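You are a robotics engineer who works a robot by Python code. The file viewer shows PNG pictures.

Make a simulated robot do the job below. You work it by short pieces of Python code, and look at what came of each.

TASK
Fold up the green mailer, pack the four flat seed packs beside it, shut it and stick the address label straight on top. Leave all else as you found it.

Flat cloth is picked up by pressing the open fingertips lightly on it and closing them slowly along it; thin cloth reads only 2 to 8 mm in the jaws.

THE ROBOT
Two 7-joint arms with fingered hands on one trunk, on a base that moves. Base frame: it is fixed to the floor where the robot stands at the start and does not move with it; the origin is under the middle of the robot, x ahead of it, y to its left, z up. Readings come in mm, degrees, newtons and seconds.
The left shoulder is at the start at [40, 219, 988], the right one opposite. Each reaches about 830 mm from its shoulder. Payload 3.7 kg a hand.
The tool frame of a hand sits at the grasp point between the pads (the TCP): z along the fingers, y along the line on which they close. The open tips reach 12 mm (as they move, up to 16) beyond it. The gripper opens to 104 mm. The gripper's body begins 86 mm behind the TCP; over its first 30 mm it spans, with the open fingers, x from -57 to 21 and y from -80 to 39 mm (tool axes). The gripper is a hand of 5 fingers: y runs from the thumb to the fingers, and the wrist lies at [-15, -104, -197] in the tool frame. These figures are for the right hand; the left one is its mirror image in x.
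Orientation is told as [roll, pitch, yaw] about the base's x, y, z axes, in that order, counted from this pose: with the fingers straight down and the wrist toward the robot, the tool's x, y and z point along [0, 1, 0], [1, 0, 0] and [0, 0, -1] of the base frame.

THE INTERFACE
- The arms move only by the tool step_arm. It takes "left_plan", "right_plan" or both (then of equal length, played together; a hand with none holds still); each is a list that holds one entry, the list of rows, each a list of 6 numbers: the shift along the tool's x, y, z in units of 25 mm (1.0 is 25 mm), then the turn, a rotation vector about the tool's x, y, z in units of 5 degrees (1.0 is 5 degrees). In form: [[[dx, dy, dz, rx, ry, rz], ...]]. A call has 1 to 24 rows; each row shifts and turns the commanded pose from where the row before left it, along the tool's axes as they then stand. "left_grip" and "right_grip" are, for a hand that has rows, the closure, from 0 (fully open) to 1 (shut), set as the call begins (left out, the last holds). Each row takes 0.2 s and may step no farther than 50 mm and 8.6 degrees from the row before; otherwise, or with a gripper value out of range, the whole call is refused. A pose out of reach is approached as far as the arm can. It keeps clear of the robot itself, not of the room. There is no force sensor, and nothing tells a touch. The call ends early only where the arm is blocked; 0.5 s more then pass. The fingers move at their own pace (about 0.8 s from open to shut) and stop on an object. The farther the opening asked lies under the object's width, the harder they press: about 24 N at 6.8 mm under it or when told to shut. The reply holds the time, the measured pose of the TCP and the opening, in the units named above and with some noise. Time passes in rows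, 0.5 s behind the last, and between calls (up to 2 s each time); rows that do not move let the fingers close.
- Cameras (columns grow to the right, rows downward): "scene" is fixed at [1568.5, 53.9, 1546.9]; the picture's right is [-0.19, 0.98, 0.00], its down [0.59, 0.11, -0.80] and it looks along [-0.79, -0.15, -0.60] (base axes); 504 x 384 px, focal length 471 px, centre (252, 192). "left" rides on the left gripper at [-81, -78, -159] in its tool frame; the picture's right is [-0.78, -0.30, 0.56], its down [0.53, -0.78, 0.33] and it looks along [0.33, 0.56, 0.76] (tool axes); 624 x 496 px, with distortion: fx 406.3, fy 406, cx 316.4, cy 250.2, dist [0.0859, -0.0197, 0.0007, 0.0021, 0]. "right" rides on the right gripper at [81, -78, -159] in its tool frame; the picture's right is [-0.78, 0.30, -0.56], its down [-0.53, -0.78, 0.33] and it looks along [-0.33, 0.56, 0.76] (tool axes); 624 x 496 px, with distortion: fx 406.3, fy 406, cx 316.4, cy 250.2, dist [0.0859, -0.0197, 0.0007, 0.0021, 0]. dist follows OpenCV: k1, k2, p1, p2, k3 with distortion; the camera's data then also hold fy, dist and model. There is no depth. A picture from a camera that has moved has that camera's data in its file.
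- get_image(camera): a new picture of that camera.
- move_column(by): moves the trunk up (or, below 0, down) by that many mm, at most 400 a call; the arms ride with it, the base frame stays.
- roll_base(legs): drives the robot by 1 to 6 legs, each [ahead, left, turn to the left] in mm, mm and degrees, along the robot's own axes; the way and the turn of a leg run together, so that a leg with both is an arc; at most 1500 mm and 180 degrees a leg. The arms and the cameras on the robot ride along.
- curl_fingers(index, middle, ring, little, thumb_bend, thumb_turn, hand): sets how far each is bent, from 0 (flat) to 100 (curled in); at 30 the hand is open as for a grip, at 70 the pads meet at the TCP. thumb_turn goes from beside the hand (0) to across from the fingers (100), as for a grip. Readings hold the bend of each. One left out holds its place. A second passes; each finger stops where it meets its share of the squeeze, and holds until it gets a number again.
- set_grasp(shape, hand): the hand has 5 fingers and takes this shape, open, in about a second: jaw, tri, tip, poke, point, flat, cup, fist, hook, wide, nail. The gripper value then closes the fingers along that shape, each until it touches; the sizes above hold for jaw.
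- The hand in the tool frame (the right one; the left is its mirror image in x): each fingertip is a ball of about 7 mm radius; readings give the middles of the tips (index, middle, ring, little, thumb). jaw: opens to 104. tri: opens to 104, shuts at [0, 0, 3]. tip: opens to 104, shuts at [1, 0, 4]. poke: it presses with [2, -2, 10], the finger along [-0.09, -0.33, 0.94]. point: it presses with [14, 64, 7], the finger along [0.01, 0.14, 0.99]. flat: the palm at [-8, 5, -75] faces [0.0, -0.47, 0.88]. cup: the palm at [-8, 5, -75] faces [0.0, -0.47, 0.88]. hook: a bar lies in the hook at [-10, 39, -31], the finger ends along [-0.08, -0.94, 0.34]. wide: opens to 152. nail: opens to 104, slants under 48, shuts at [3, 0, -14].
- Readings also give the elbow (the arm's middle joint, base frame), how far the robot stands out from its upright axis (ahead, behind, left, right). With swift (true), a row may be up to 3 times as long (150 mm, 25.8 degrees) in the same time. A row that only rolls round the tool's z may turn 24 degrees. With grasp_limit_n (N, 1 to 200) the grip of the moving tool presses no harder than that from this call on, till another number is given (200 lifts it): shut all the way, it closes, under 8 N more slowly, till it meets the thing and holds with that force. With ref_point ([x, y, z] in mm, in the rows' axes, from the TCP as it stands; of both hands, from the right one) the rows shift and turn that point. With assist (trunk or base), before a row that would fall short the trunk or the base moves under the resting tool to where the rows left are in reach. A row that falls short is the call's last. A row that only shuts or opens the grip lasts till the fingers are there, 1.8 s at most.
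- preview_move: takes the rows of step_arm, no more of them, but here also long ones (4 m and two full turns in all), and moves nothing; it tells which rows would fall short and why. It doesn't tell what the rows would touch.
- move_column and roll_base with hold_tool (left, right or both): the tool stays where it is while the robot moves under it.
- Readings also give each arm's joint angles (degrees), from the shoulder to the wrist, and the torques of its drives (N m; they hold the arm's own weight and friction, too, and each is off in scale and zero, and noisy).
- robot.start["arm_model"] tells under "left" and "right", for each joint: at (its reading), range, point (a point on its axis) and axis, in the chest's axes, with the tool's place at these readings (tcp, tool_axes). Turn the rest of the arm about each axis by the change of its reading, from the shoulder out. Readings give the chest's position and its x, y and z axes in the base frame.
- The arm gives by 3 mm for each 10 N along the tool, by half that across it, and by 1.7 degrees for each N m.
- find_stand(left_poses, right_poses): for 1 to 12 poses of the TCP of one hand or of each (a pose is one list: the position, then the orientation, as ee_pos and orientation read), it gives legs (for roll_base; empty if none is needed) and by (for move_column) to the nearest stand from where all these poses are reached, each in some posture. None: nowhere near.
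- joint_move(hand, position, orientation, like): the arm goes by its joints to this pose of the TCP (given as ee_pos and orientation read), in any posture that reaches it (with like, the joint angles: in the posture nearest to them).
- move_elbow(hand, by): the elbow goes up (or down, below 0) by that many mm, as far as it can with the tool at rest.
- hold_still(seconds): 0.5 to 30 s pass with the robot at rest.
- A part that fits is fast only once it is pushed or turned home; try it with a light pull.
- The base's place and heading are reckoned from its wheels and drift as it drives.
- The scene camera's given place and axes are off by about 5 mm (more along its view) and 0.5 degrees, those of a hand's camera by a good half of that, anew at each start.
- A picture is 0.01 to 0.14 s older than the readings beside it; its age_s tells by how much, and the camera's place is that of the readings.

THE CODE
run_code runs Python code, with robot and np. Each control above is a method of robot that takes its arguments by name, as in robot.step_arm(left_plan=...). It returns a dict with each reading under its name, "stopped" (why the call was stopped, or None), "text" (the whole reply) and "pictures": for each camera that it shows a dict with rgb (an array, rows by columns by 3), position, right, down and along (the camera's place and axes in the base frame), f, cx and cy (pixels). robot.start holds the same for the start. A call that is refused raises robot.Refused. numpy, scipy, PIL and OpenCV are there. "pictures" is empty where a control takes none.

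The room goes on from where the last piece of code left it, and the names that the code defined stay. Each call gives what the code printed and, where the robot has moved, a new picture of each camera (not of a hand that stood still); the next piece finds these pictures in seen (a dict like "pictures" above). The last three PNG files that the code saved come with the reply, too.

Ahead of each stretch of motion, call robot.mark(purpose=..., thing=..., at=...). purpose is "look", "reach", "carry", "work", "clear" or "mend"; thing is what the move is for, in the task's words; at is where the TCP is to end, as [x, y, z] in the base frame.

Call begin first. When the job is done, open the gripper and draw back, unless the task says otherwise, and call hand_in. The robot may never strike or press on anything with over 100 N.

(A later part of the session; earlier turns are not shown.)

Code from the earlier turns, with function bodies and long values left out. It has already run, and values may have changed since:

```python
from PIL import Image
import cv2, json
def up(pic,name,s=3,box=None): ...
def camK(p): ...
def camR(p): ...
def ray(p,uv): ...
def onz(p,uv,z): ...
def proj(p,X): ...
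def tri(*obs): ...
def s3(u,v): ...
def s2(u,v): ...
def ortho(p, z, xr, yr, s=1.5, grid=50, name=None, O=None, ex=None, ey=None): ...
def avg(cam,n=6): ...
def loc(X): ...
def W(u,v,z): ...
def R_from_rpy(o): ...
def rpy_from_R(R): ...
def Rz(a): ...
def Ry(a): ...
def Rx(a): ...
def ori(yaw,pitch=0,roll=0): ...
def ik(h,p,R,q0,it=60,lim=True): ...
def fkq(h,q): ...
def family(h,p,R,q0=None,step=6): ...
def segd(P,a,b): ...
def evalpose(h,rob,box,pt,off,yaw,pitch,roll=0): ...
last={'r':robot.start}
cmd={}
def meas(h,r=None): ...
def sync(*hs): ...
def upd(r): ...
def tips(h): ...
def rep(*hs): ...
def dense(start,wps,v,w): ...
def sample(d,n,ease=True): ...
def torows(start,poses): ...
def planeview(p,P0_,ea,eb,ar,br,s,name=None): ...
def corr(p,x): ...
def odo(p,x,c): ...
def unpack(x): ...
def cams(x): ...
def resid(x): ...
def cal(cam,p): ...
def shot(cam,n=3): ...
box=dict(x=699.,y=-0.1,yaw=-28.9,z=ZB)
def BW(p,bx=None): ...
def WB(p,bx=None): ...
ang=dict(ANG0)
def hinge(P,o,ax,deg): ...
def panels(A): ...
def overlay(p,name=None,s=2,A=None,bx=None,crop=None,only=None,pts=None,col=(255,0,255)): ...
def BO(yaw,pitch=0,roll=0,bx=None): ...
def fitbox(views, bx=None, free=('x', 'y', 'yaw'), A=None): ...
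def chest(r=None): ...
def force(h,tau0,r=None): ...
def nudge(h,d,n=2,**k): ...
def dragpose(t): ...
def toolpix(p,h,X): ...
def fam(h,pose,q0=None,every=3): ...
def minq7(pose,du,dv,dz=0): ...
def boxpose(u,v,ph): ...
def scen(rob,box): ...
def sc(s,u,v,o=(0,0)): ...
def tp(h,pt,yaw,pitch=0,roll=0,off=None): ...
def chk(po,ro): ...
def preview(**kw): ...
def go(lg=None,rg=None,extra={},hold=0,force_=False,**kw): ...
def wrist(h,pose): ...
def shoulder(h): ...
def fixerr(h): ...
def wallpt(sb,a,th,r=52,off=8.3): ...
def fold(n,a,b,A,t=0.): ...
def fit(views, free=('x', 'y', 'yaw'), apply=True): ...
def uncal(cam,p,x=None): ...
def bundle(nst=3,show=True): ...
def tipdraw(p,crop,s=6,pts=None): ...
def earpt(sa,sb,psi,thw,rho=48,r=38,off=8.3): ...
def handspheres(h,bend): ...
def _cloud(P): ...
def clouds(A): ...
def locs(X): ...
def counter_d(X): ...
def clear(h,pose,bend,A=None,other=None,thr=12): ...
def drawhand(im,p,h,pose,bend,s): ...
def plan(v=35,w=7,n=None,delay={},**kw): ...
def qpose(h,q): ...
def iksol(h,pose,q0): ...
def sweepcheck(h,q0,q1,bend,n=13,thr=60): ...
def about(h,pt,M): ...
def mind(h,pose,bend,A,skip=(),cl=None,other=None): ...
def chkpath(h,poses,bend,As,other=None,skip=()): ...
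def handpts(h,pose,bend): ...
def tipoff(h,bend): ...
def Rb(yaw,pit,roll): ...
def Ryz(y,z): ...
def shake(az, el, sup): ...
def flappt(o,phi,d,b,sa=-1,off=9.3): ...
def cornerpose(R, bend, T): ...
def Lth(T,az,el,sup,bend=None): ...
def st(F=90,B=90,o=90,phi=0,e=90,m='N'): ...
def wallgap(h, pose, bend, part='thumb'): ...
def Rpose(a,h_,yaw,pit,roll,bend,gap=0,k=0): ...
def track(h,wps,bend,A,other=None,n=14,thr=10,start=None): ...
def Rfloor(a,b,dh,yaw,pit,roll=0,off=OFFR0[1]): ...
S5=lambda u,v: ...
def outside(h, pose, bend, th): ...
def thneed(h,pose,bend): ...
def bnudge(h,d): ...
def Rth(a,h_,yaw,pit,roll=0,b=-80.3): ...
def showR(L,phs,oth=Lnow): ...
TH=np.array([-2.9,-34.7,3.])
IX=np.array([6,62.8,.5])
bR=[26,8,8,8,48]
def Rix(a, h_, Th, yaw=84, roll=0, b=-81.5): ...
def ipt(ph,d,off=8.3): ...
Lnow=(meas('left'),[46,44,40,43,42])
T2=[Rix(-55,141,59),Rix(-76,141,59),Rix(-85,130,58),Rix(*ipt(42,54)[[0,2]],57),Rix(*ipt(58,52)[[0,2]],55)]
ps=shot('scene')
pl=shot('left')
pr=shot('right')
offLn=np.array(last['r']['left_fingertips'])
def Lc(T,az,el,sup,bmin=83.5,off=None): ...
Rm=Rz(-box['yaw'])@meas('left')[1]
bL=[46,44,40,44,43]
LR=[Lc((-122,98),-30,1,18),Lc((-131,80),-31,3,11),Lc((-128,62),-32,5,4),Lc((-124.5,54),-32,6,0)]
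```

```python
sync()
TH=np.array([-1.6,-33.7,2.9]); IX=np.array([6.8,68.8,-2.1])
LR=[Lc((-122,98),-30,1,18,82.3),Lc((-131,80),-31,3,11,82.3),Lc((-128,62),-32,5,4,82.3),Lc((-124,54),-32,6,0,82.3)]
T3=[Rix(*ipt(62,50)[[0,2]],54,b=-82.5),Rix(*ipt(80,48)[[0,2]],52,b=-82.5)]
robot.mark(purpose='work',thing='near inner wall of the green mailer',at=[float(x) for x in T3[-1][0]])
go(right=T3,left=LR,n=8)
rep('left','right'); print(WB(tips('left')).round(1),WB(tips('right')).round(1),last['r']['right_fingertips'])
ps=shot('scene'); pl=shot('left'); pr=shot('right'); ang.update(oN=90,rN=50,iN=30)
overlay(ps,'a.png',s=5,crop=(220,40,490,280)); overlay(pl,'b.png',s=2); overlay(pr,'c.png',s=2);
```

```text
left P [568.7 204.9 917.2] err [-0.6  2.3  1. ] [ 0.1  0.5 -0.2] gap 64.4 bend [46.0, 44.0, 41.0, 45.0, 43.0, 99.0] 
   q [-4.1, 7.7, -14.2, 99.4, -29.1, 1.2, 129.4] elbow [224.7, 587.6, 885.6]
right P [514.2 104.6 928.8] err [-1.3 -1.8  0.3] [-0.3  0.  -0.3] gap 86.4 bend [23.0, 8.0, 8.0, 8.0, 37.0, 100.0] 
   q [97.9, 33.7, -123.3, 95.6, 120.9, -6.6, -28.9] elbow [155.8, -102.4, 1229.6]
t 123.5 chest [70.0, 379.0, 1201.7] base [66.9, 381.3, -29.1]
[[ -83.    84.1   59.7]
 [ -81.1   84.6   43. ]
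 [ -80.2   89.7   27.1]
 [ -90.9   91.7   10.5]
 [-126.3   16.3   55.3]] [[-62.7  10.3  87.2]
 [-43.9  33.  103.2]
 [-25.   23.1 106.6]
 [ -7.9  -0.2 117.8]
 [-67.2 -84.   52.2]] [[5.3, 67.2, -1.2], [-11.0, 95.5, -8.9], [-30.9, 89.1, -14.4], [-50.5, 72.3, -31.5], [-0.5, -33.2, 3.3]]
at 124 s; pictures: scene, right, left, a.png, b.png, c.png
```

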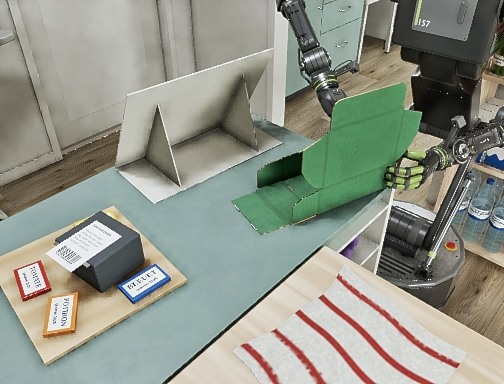

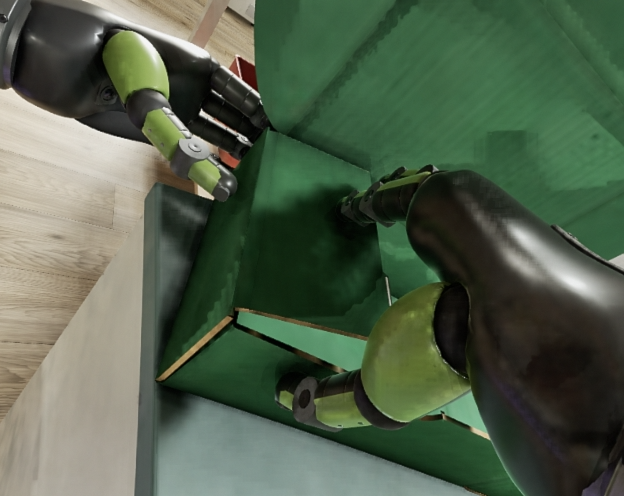

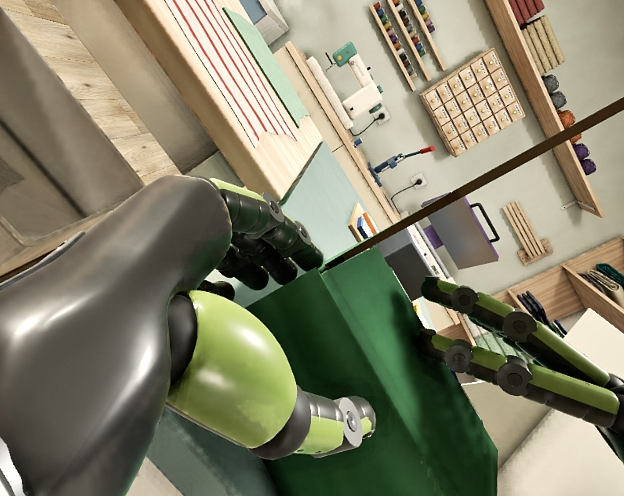

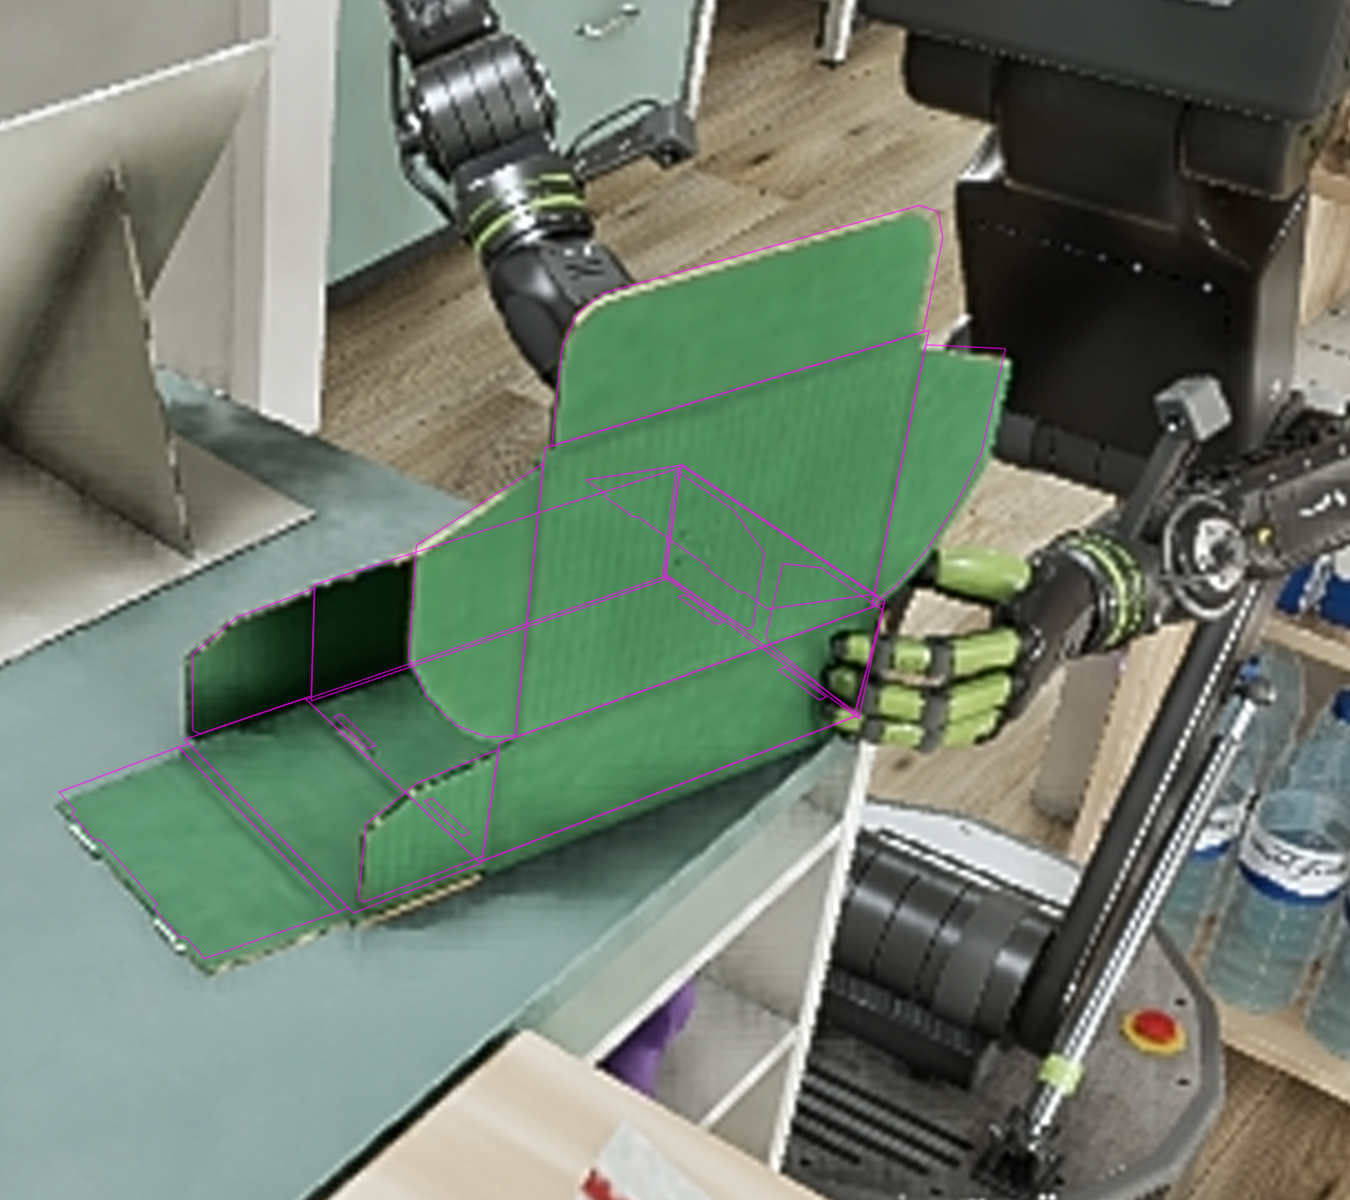

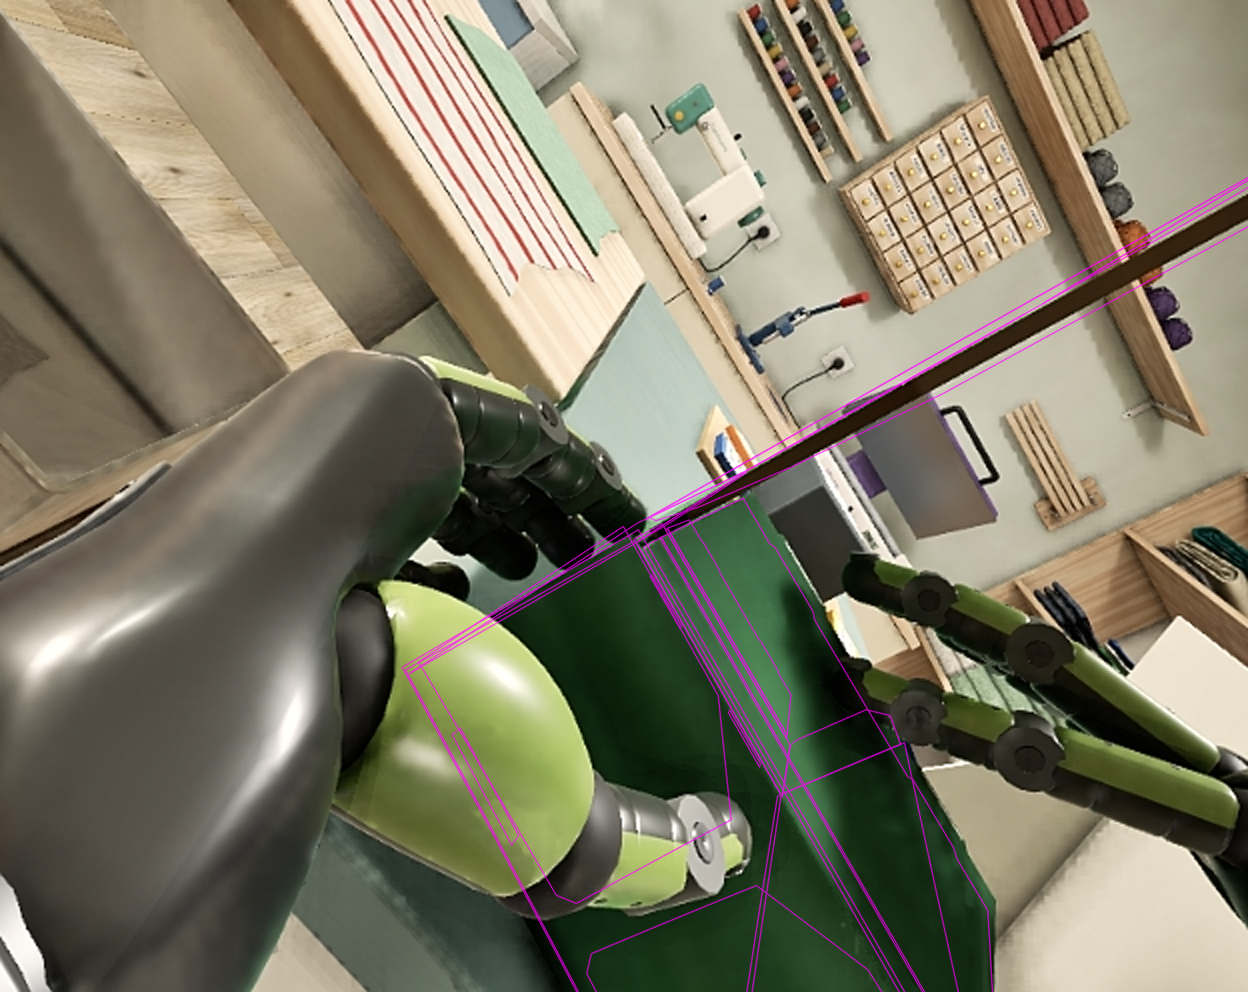

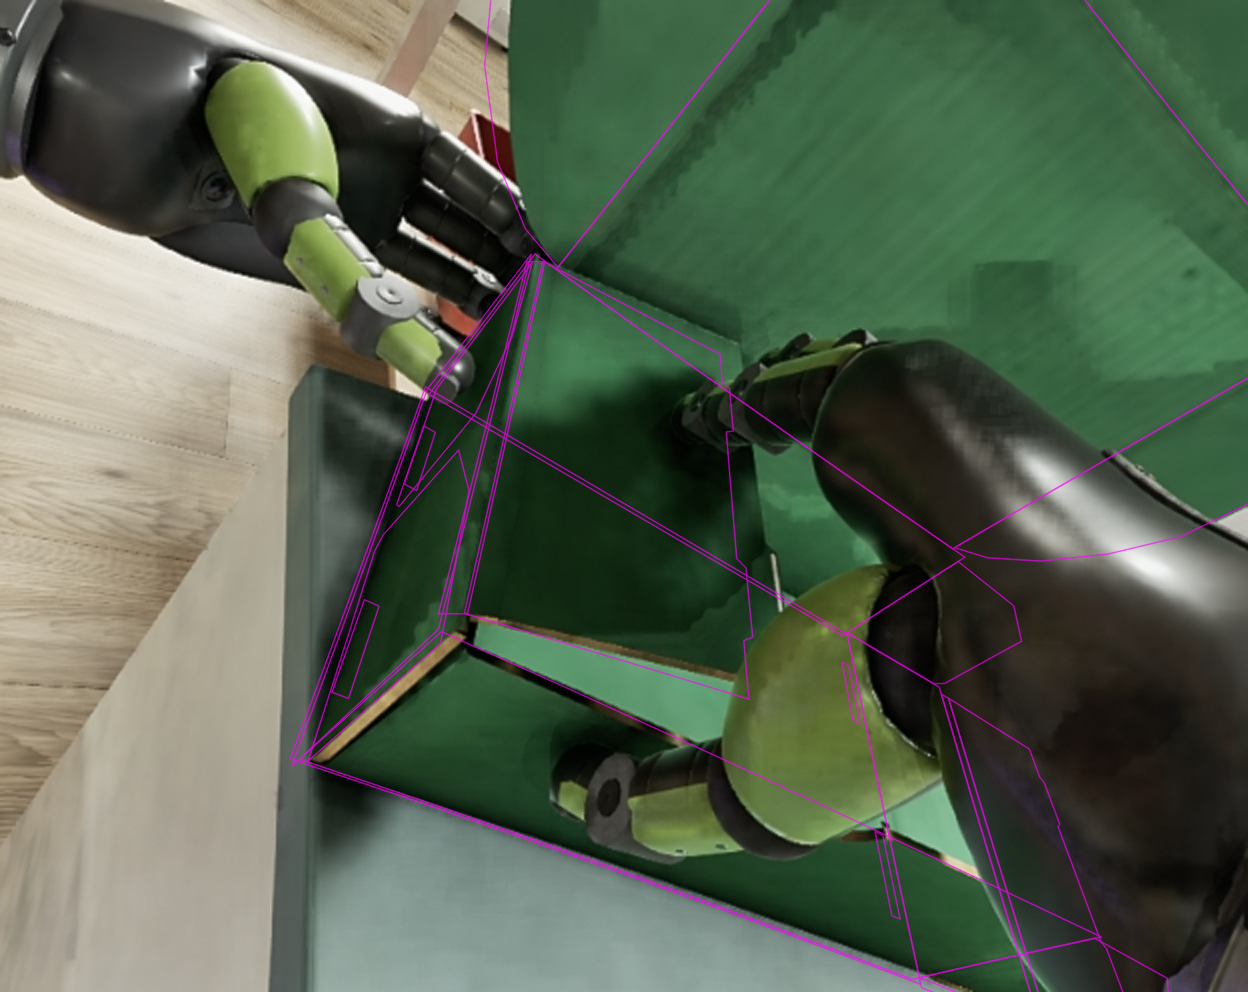

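```python
b_,A_=fit([(pr,[('F',-112.6,-141.5,s2(468,644)),('o',-184.3,-74.5,s2(460,636)),('o',-116,-74.5,s2(313,760)),('i',-256.8,67.8,s2(740,343)),('i',-259.5,-28,s2(774,552))]),
     (pl,[('i',-256.8,67.8,s2(750,497)),('i',-256.8,-52,s2(996,908))]),
     (ps,[('i',256.8,-67.8,S5(55,805)),('i',256.8,67.8,S5(208,976)),('e',180.8,-124,S5(186,657)),('e',180.8,124,S5(362,832))])],free=('x','y','yaw','F','oN','iN'),apply=True)
print(WB(tips('left')).round(1),WB(tips('right')).round(1)); sync()
TH=np.array([-.8,-33.2,3.2]); IX=np.array([5.8,67.5,-1.4]); bR=[23,8,8,8,48]
T4=[Rix(*ipt(p_,50)[[0,2]],Th,yaw=y,roll=ro,b=-83) for p_,Th,y,ro in ((92,50,85,0),(112,47,86,3),(132,43,88,7))]
LE=Lc((-123.5,54),-32,6,0,82.8)
for po,ph in zip(T4,(92,112,132)): print(WB(po[0]+po[1]@IX).round(),WB(po[0]+po[1]@TH).round(),clear('right',po,bR,{**ang,'rN':ph*.6,'iN':ph*.4},(LE,bL),thr=10))
print(WB(LE[0])-WB(cmd['left'][0]))
```

```text
res [ -0.4  -0.1  -1.5  -0.2  -0.3   4.7  -0.7  -0.5   0.    1.8   6.   -7.1 -10.1 -33.9  -0.6  -0.6  -1.5  -1.3  -0.4   0.7   0.3   0.1]
{'x': 600.9, 'y': 86.5, 'yaw': -49.6, 'F': 89.3, 'oN': 89.5, 'iN': 25.4} local [-126.3   30.4] -20.8
[[ -87.2   83.5   59.7]
 [ -85.3   84.    43. ]
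 [ -84.3   89.    27.1]
 [ -95.1   91.2   10.5]
 [-131.2   16.2   55.3]] [[-67.7   9.5  87.2]
 [-48.6  32.  103.2]
 [-29.8  21.9 106.6]
 [-13.   -1.6 117.8]
 [-73.2 -84.7  52.2]]
[-60.  14.  78.] [-62. -83.  50.] ['index3~iN 3', 'thumb2~F 1']
[-60.  17.  59.] [-61. -83.  47.] ['index3~iN 3', 'thumb2~F 2']
[-67.  18.  42.] [-64. -83.  43.] ['index3~iN 3', 'thumb2~F 2']
[ 7.2 -0.2 -1. ]
at 124 s; pictures: none, as the robot has not moved
```

```python
robot.mark(purpose='work',thing='near inner wall of the green mailer',at=[float(x) for x in T4[-1][0]])
LE=bnudge('left',(6,0,-1))
go(right=T4,left=[LE],n=7)
rep('left','right'); print(WB(tips('left')).round(1),WB(tips('right')).round(1),last['r']['right_fingertips'])
ps=shot('scene'); pl=shot('left'); pr=shot('right'); ang.update(oN=90,rN=75,iN=53)
overlay(ps,'a.png',s=5,crop=(220,40,490,280)); overlay(pl,'b.png',s=2); overlay(pr,'c.png',s=2);
```

```text
left P [571.4 200.5 916.6] err [-1.2  0.2  0.4] [-0.1 -0.2  0.1] gap 64.9 bend [45.0, 44.0, 41.0, 45.0, 43.0, 99.0] 
   q [-3.3, 6.8, -13.8, 98.4, -46.0, 1.7, 145.6] elbow [227.5, 581.5, 886.4]
right P [523.4 105.3 909. ] err [1.4 2.7 1.6] [ 0.1 -0.1 -0. ] gap 86.2 bend [24.0, 8.0, 8.0, 8.0, 37.0, 100.0] 
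   q [97.3, 20.3, -120.6, 75.2, 130.8, -37.0, -32.3] elbow [217.2, -58.2, 1229.0]
t 125.3 chest [71.2, 381.5, 1200.1] base [66.9, 381.3, -29.1]
[[ -82.1   82.7   59.2]
 [ -80.2   83.3   42.6]
 [ -79.2   88.3   26.7]
 [ -89.9   90.5   10.1]
 [-126.    15.3   54.6]] [[-67.   20.5  43.4]
 [-49.2  48.5  47.2]
 [-29.   41.6  50.6]
 [ -8.   24.9  66.2]
 [-64.1 -81.4  44.1]] [[5.0, 67.2, -1.3], [-11.0, 95.5, -8.9], [-30.9, 89.1, -14.4], [-50.5, 72.3, -31.5], [-2.2, -34.4, 3.5]]
at 125 s; pictures: scene, right, left, a.png, b.png, c.png
```

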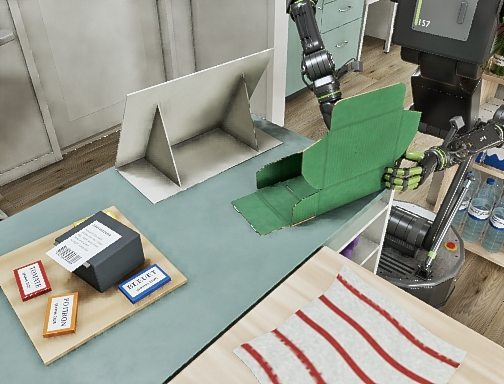

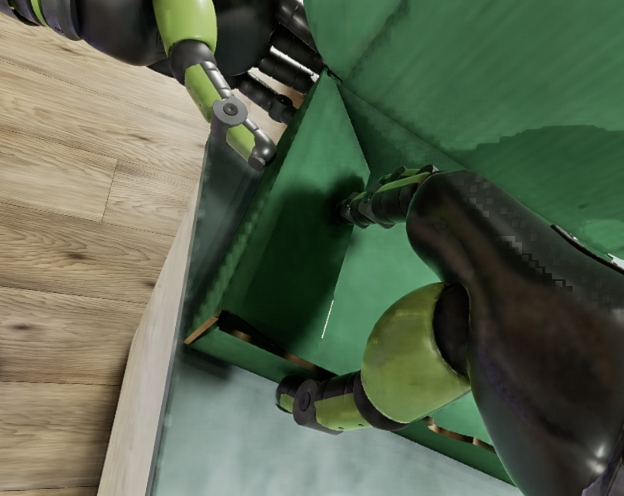

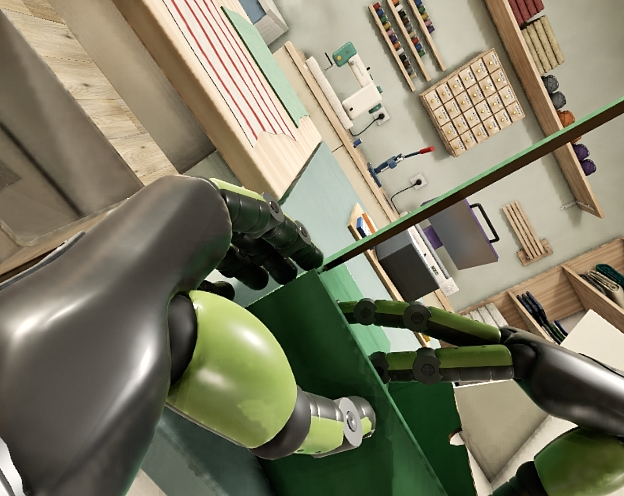

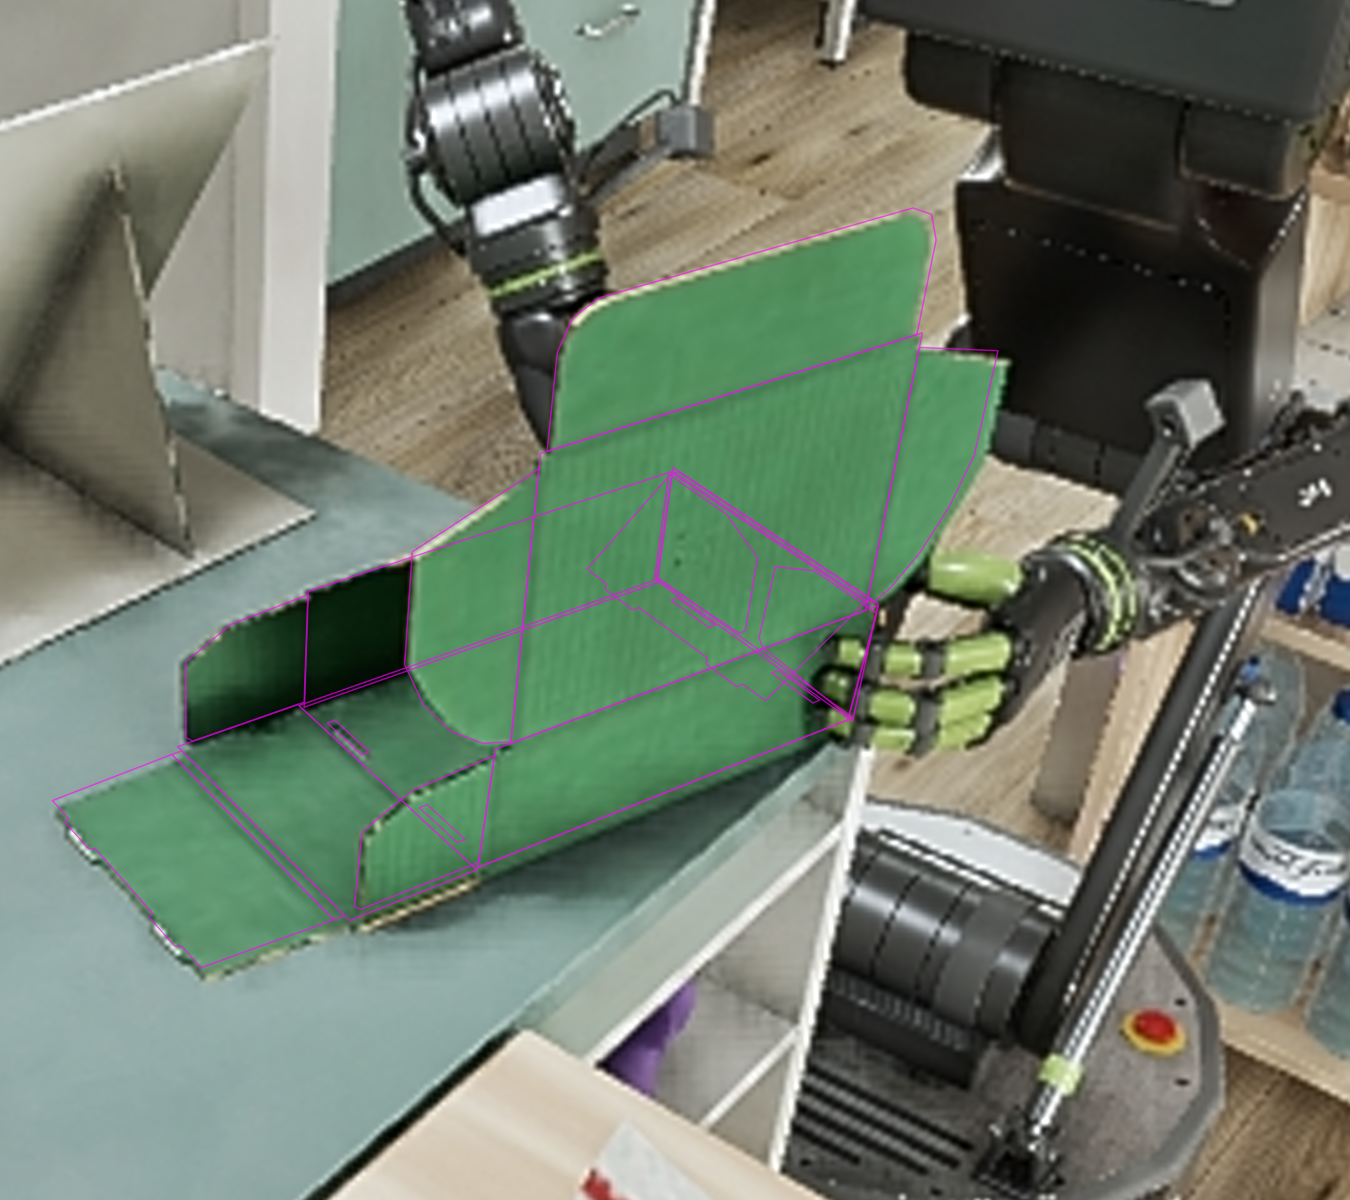

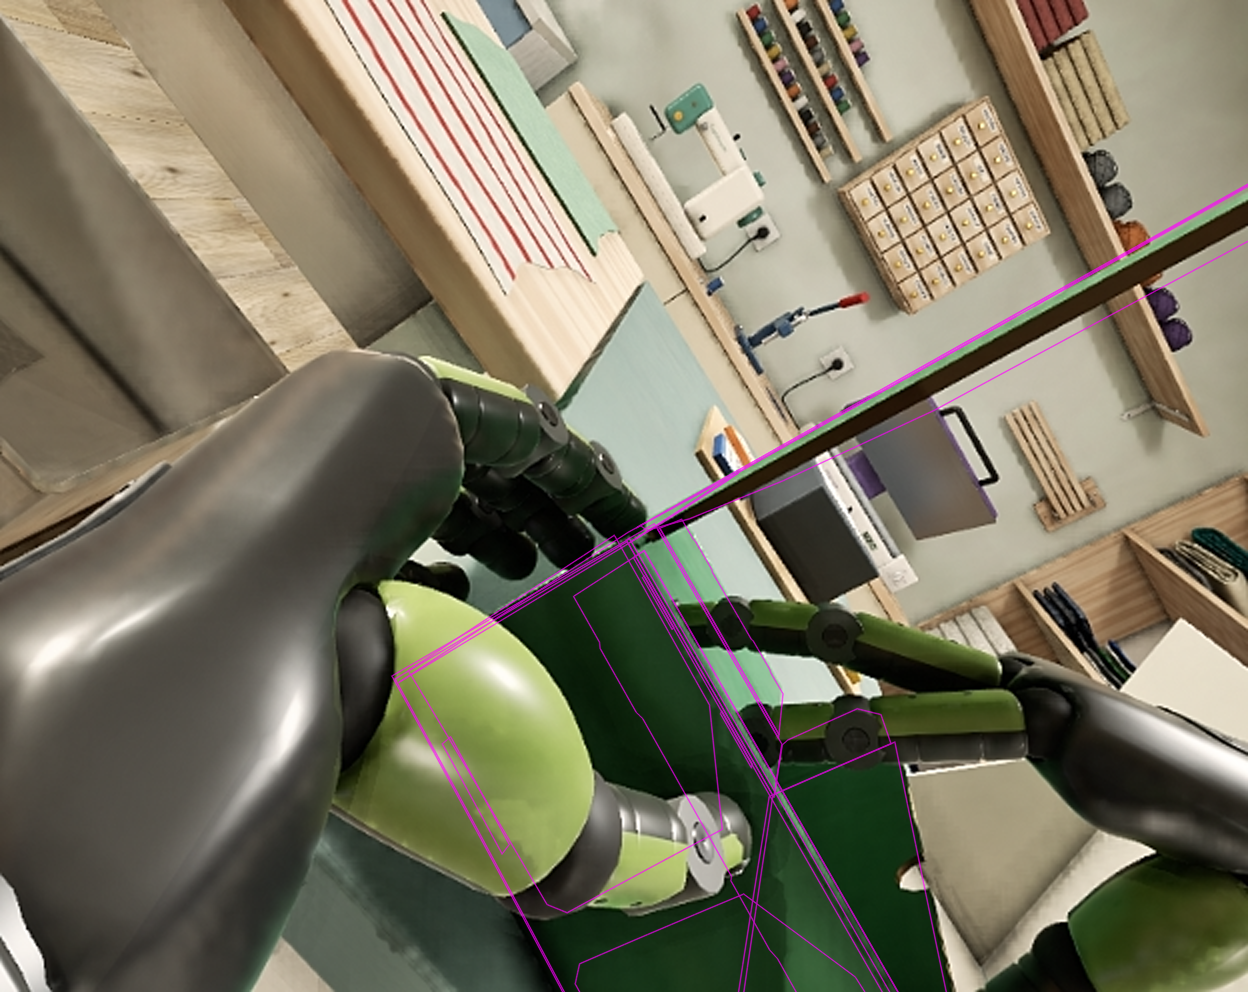

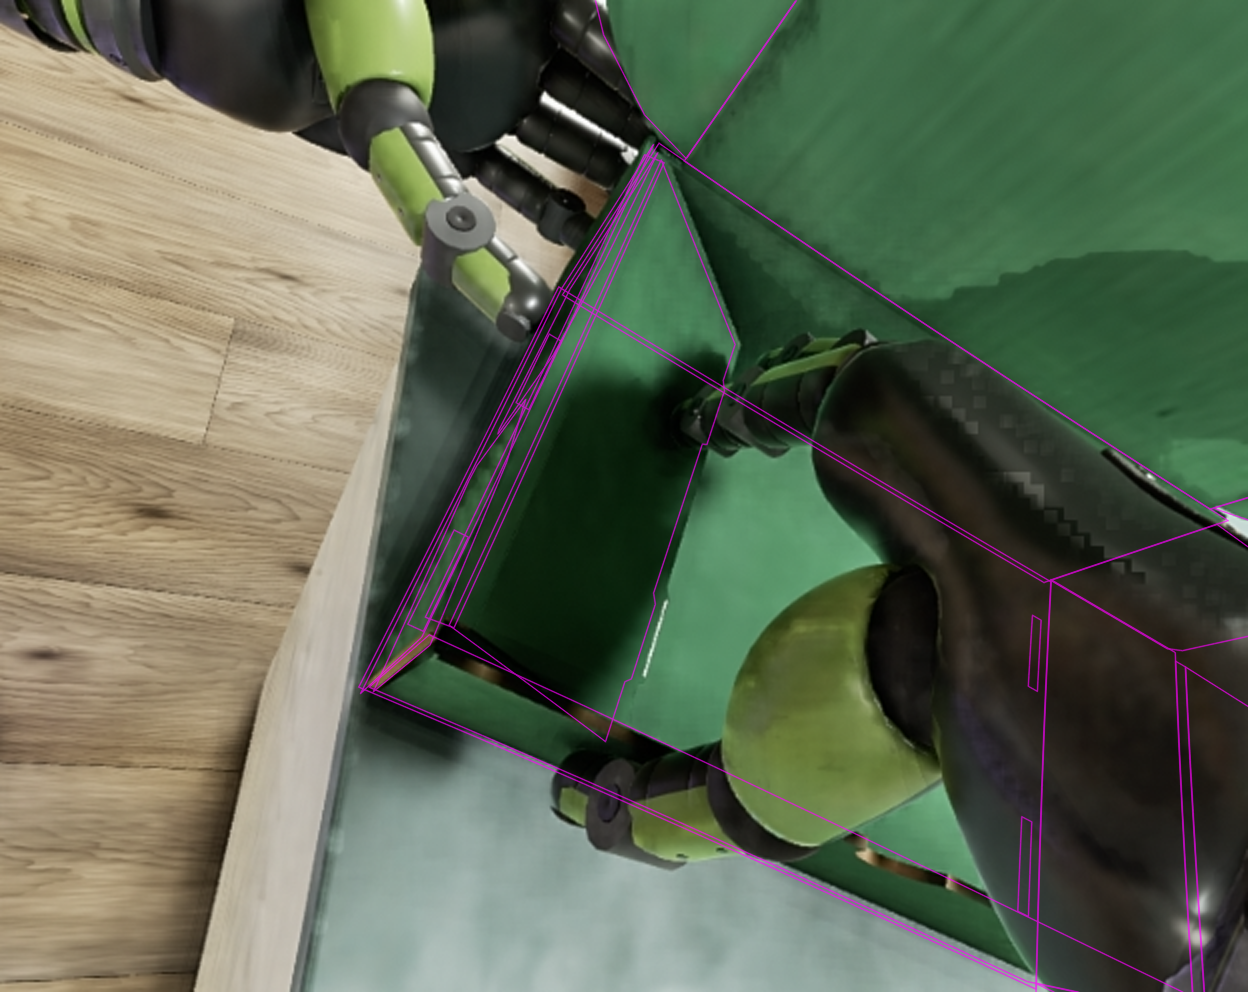

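```python
sync()
T5=[Rix(-77,31,38,yaw=89,roll=11,b=-83),Rix(-90,25,34,yaw=91,roll=15,b=-83),Rix(-100,23,32,yaw=93,roll=18,b=-83)]
LE=bnudge('left',(2,0,0))
for po,ph in zip(T5,(148,166,179)): print(WB(po[0]+po[1]@IX).round(),WB(po[0]+po[1]@TH).round(),clear('right',po,bR,{**ang,'rN':min(90,ph*.55),'iN':ph-min(90,ph*.55)},(LE,bL),thr=10))
tR0=np.array(last['r']['right_joint torques']); tL0=np.array(last['r']['left_joint torques'])
robot.mark(purpose='work',thing='near inner wall of the green mailer',at=[float(x) for x in T5[-1][0]])
r=go(right=T5,left=[LE],n=7)
print([l for l in r['text'].split('\n') if not l.startswith(('left_','right_','chest','trunk','stands','robot x'))])
rep('left','right'); print(WB(tips('left')).round(1),WB(tips('right')).round(1),last['r']['right_fingertips'],Rz(-box['yaw'])@force('left',tL0))
ps=shot('scene'); pl=shot('left'); pr=shot('right'); ang.update(oN=90,rN=88,iN=88)
Image.fromarray(cv2.resize(pr['rgb'],None,fx=2,fy=2,interpolation=cv2.INTER_CUBIC)).save('a.png'); overlay(pl,'b.png',s=2); overlay(pr,'c.png',s=2);
```

```text
[-77.  18.  31.] [-73. -83.  38.] ['index3~iN 1', 'thumb2~F 3', 'middle3~other middle3 29']
[-90.  17.  25.] [-83. -83.  34.] ['index3~iN 1', 'thumb2~F 3', 'index2~other thumb2 22']
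[-100.   17.   23.] [-90. -83.  32.] ['index3~oN 8', 'index2~rN 9', 'index3~iN 1', 'thumb2~F 3', 'index3~eBN 6', 'index2~other thumb2 13']
['time_s: 127.1', "left joints allow a turn about the tool's z of: [20.0, -200.0]", "right joints allow a turn about the tool's z of: [140.0, -40.0]"]
left P [571.9 199.3 916.2] err [-0.8  0.3 -0.4] [ 0.1  0.1 -0.4] gap 66.8 bend [46.0, 45.0, 41.0, 45.0, 43.0, 99.0] 
   q [-2.9, 7.5, -14.2, 98.2, -45.6, 1.7, 146.0] elbow [232.1, 586.1, 883.2]
right P [505.7 119.4 894.9] err [ 1.9 -4.4  1.4] [-0.2 -0.2 -0.8] gap 88.3 bend [23.0, 8.0, 8.0, 8.0, 35.0, 100.0] 
   q [91.8, 16.5, -116.3, 64.9, 136.5, -51.6, -36.5] elbow [232.2, -45.8, 1201.8]
t 127.1 chest [71.3, 381.4, 1200.1] base [66.9, 381.3, -29.1]
[[ -80.9   81.6   58.6]
 [ -79.5   82.3   42.2]
 [ -77.8   87.7   26.2]
 [ -88.5   89.9    9.6]
 [-126.3   13.2   54.5]] [[-90.1  16.1  23. ]
 [-77.2  44.4  22.1]
 [-56.3  38.8  22.2]
 [-31.9  24.7  35. ]
 [-85.2 -86.9  32.1]] [[1.3, 67.8, -1.5], [-11.0, 95.5, -8.9], [-30.9, 89.1, -14.4], [-50.5, 72.3, -31.5], [-1.8, -35.4, 4.7]] [-4.9 -0.5 -0.1]
at 127 s; pictures: scene, right, a.png, b.png, c.png
```

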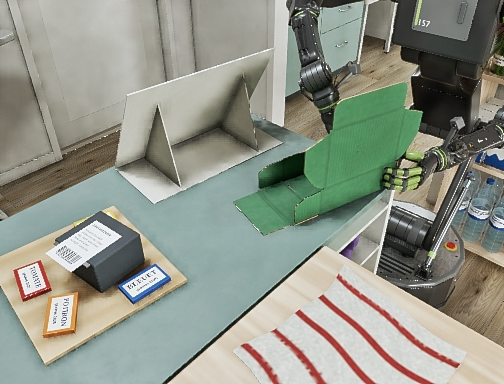

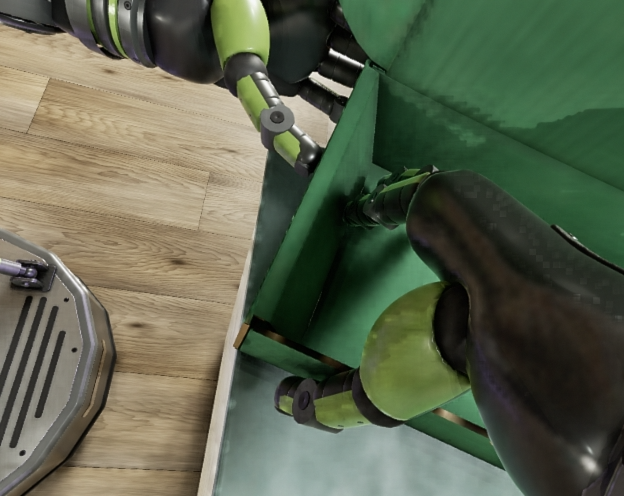

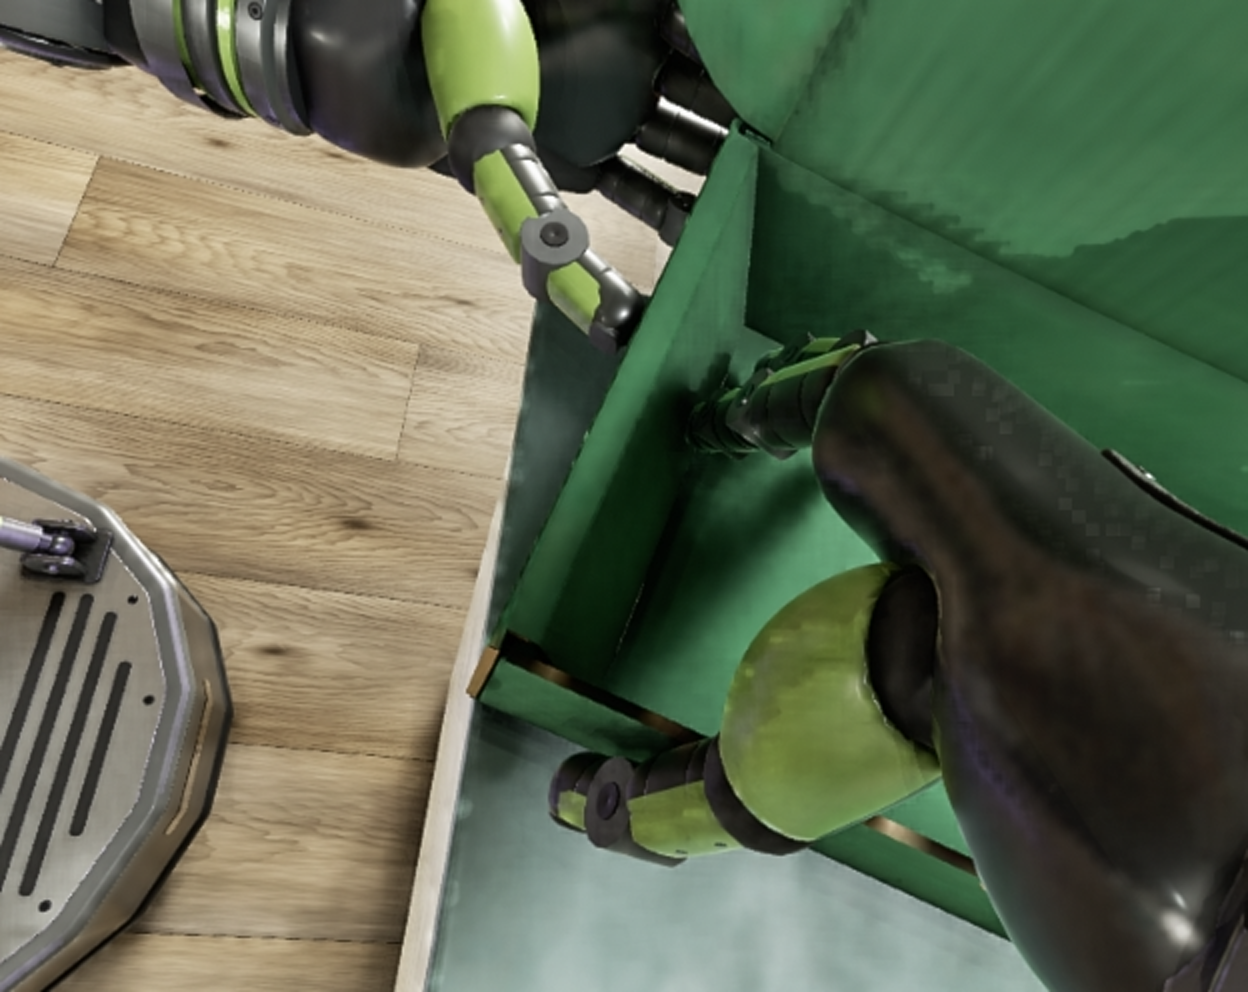

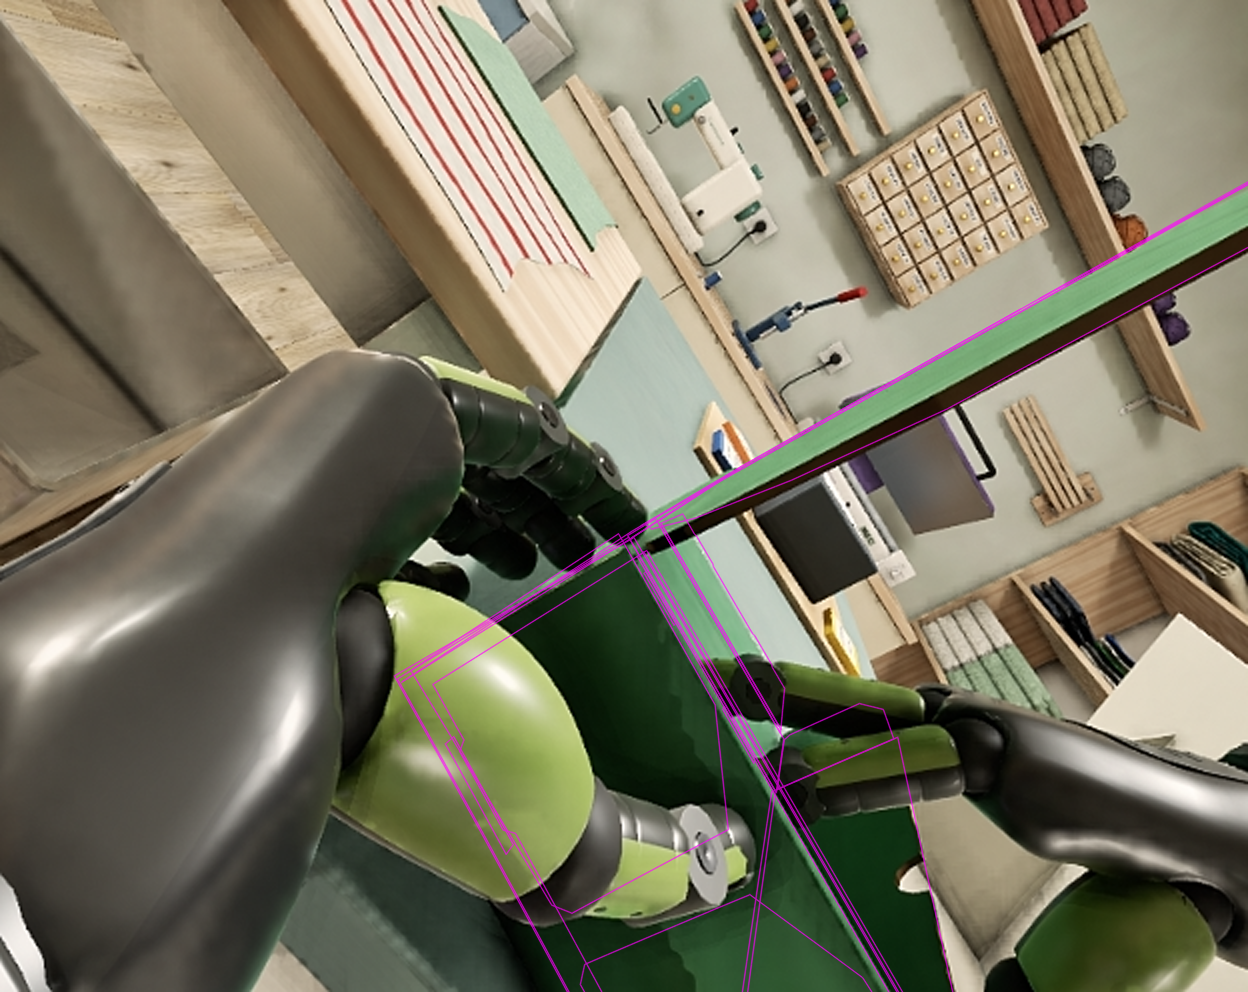

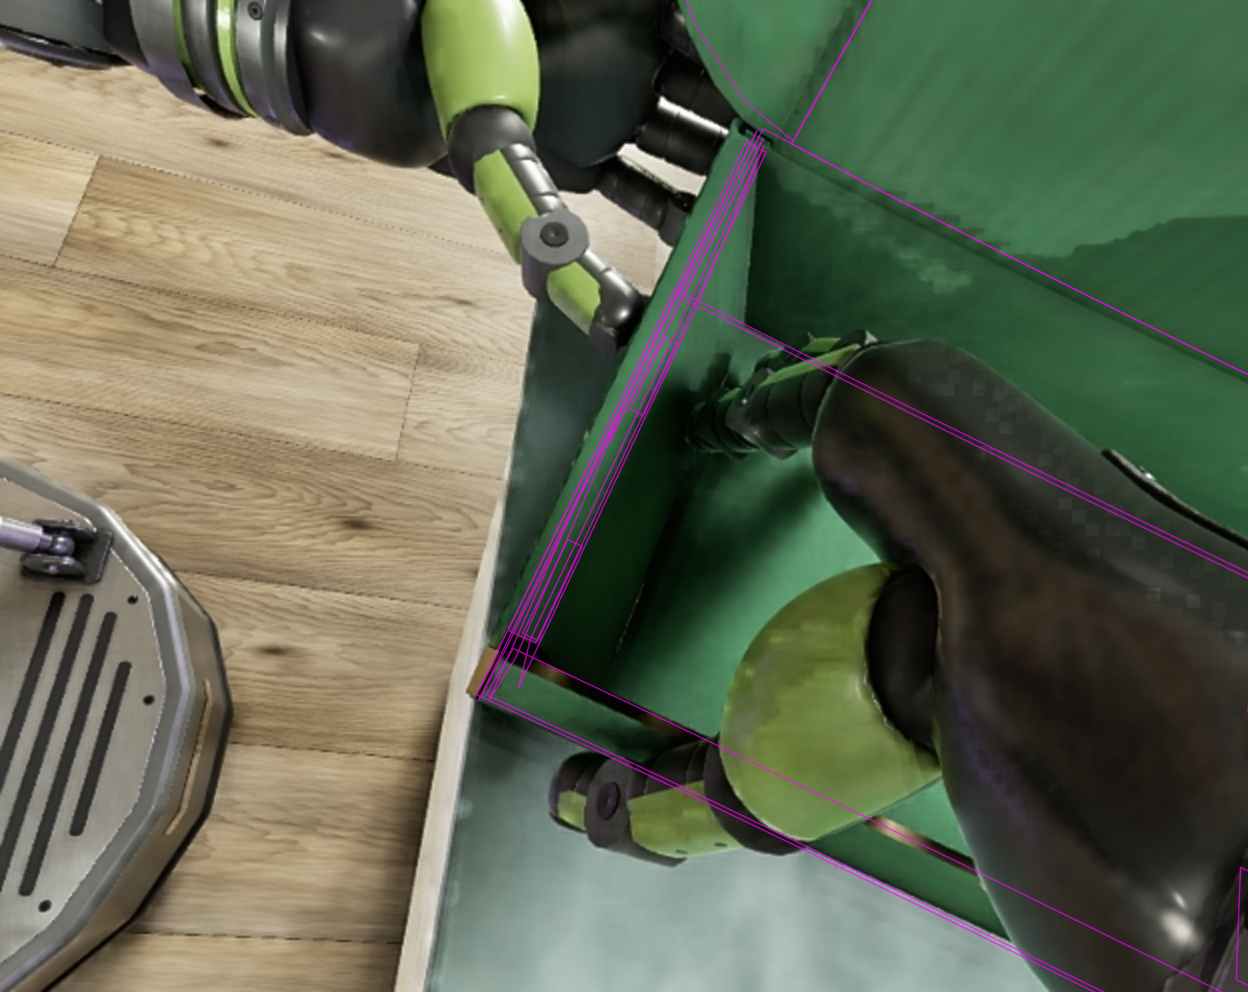

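```python
ang.update(rN=115,iN=43)
b_,A_=fit([(pr,[('F',-112.6,-141.5,s2(505,645)),('o',-184.3,-74.5,s2(491,650)),('o',-116,-74.5,s2(473,695)),('i',-256.8,67.8,s2(745,322)),('i',-259.5,-28,s2(648,588)),('i',-259.5,-50,s2(612,658)),('B',-104.3,143,s2(776,143))]),
     (ps,[('i',256.8,-67.8,sc(1,234,202)),('i',256.8,67.8,sc(1,264,236))])],free=('x','y','yaw','F','B','iN'),apply=True)
print(WB(tips('left')).round(1),WB(tips('right')).round(1))
p6=shot('right',6); im=p6['rgb'][30:380,200:440].astype(float); im=255*(im/255)**.55
Image.fromarray(cv2.resize(im.astype(np.uint8),None,fx=4,fy=4,interpolation=cv2.INTER_CUBIC)).save('a.png'); overlay(ps,'b.png',s=5,crop=(220,40,490,280));overlay(pr,'c.png',s=2);
```

```text
res [ 1.   0.4  0.8 -1.9 -1.6  0.8 -0.4  3.6 -1.7 -0.5  2.4 -0.1 -1.5 -0.5 -1.9 -0.3 -0.7 -1.1]
{'x': 600.9, 'y': 90.1, 'yaw': -48.3, 'F': 90.3, 'B': 90.1, 'iN': 42.4} local [-128.1   33.6] -19.5
[[ -76.4   81.    58.6]
 [ -75.    81.7   42.2]
 [ -73.1   87.    26.2]
 [ -83.8   89.5    9.6]
 [-123.2   13.6   54.5]] [[-87.   15.6  23. ]
 [-73.5  43.7  22.1]
 [-52.8  37.6  22.2]
 [-28.7  23.   35. ]
 [-84.3 -87.4  32.1]]
at 127 s; pictures: a.png, b.png, c.png
```

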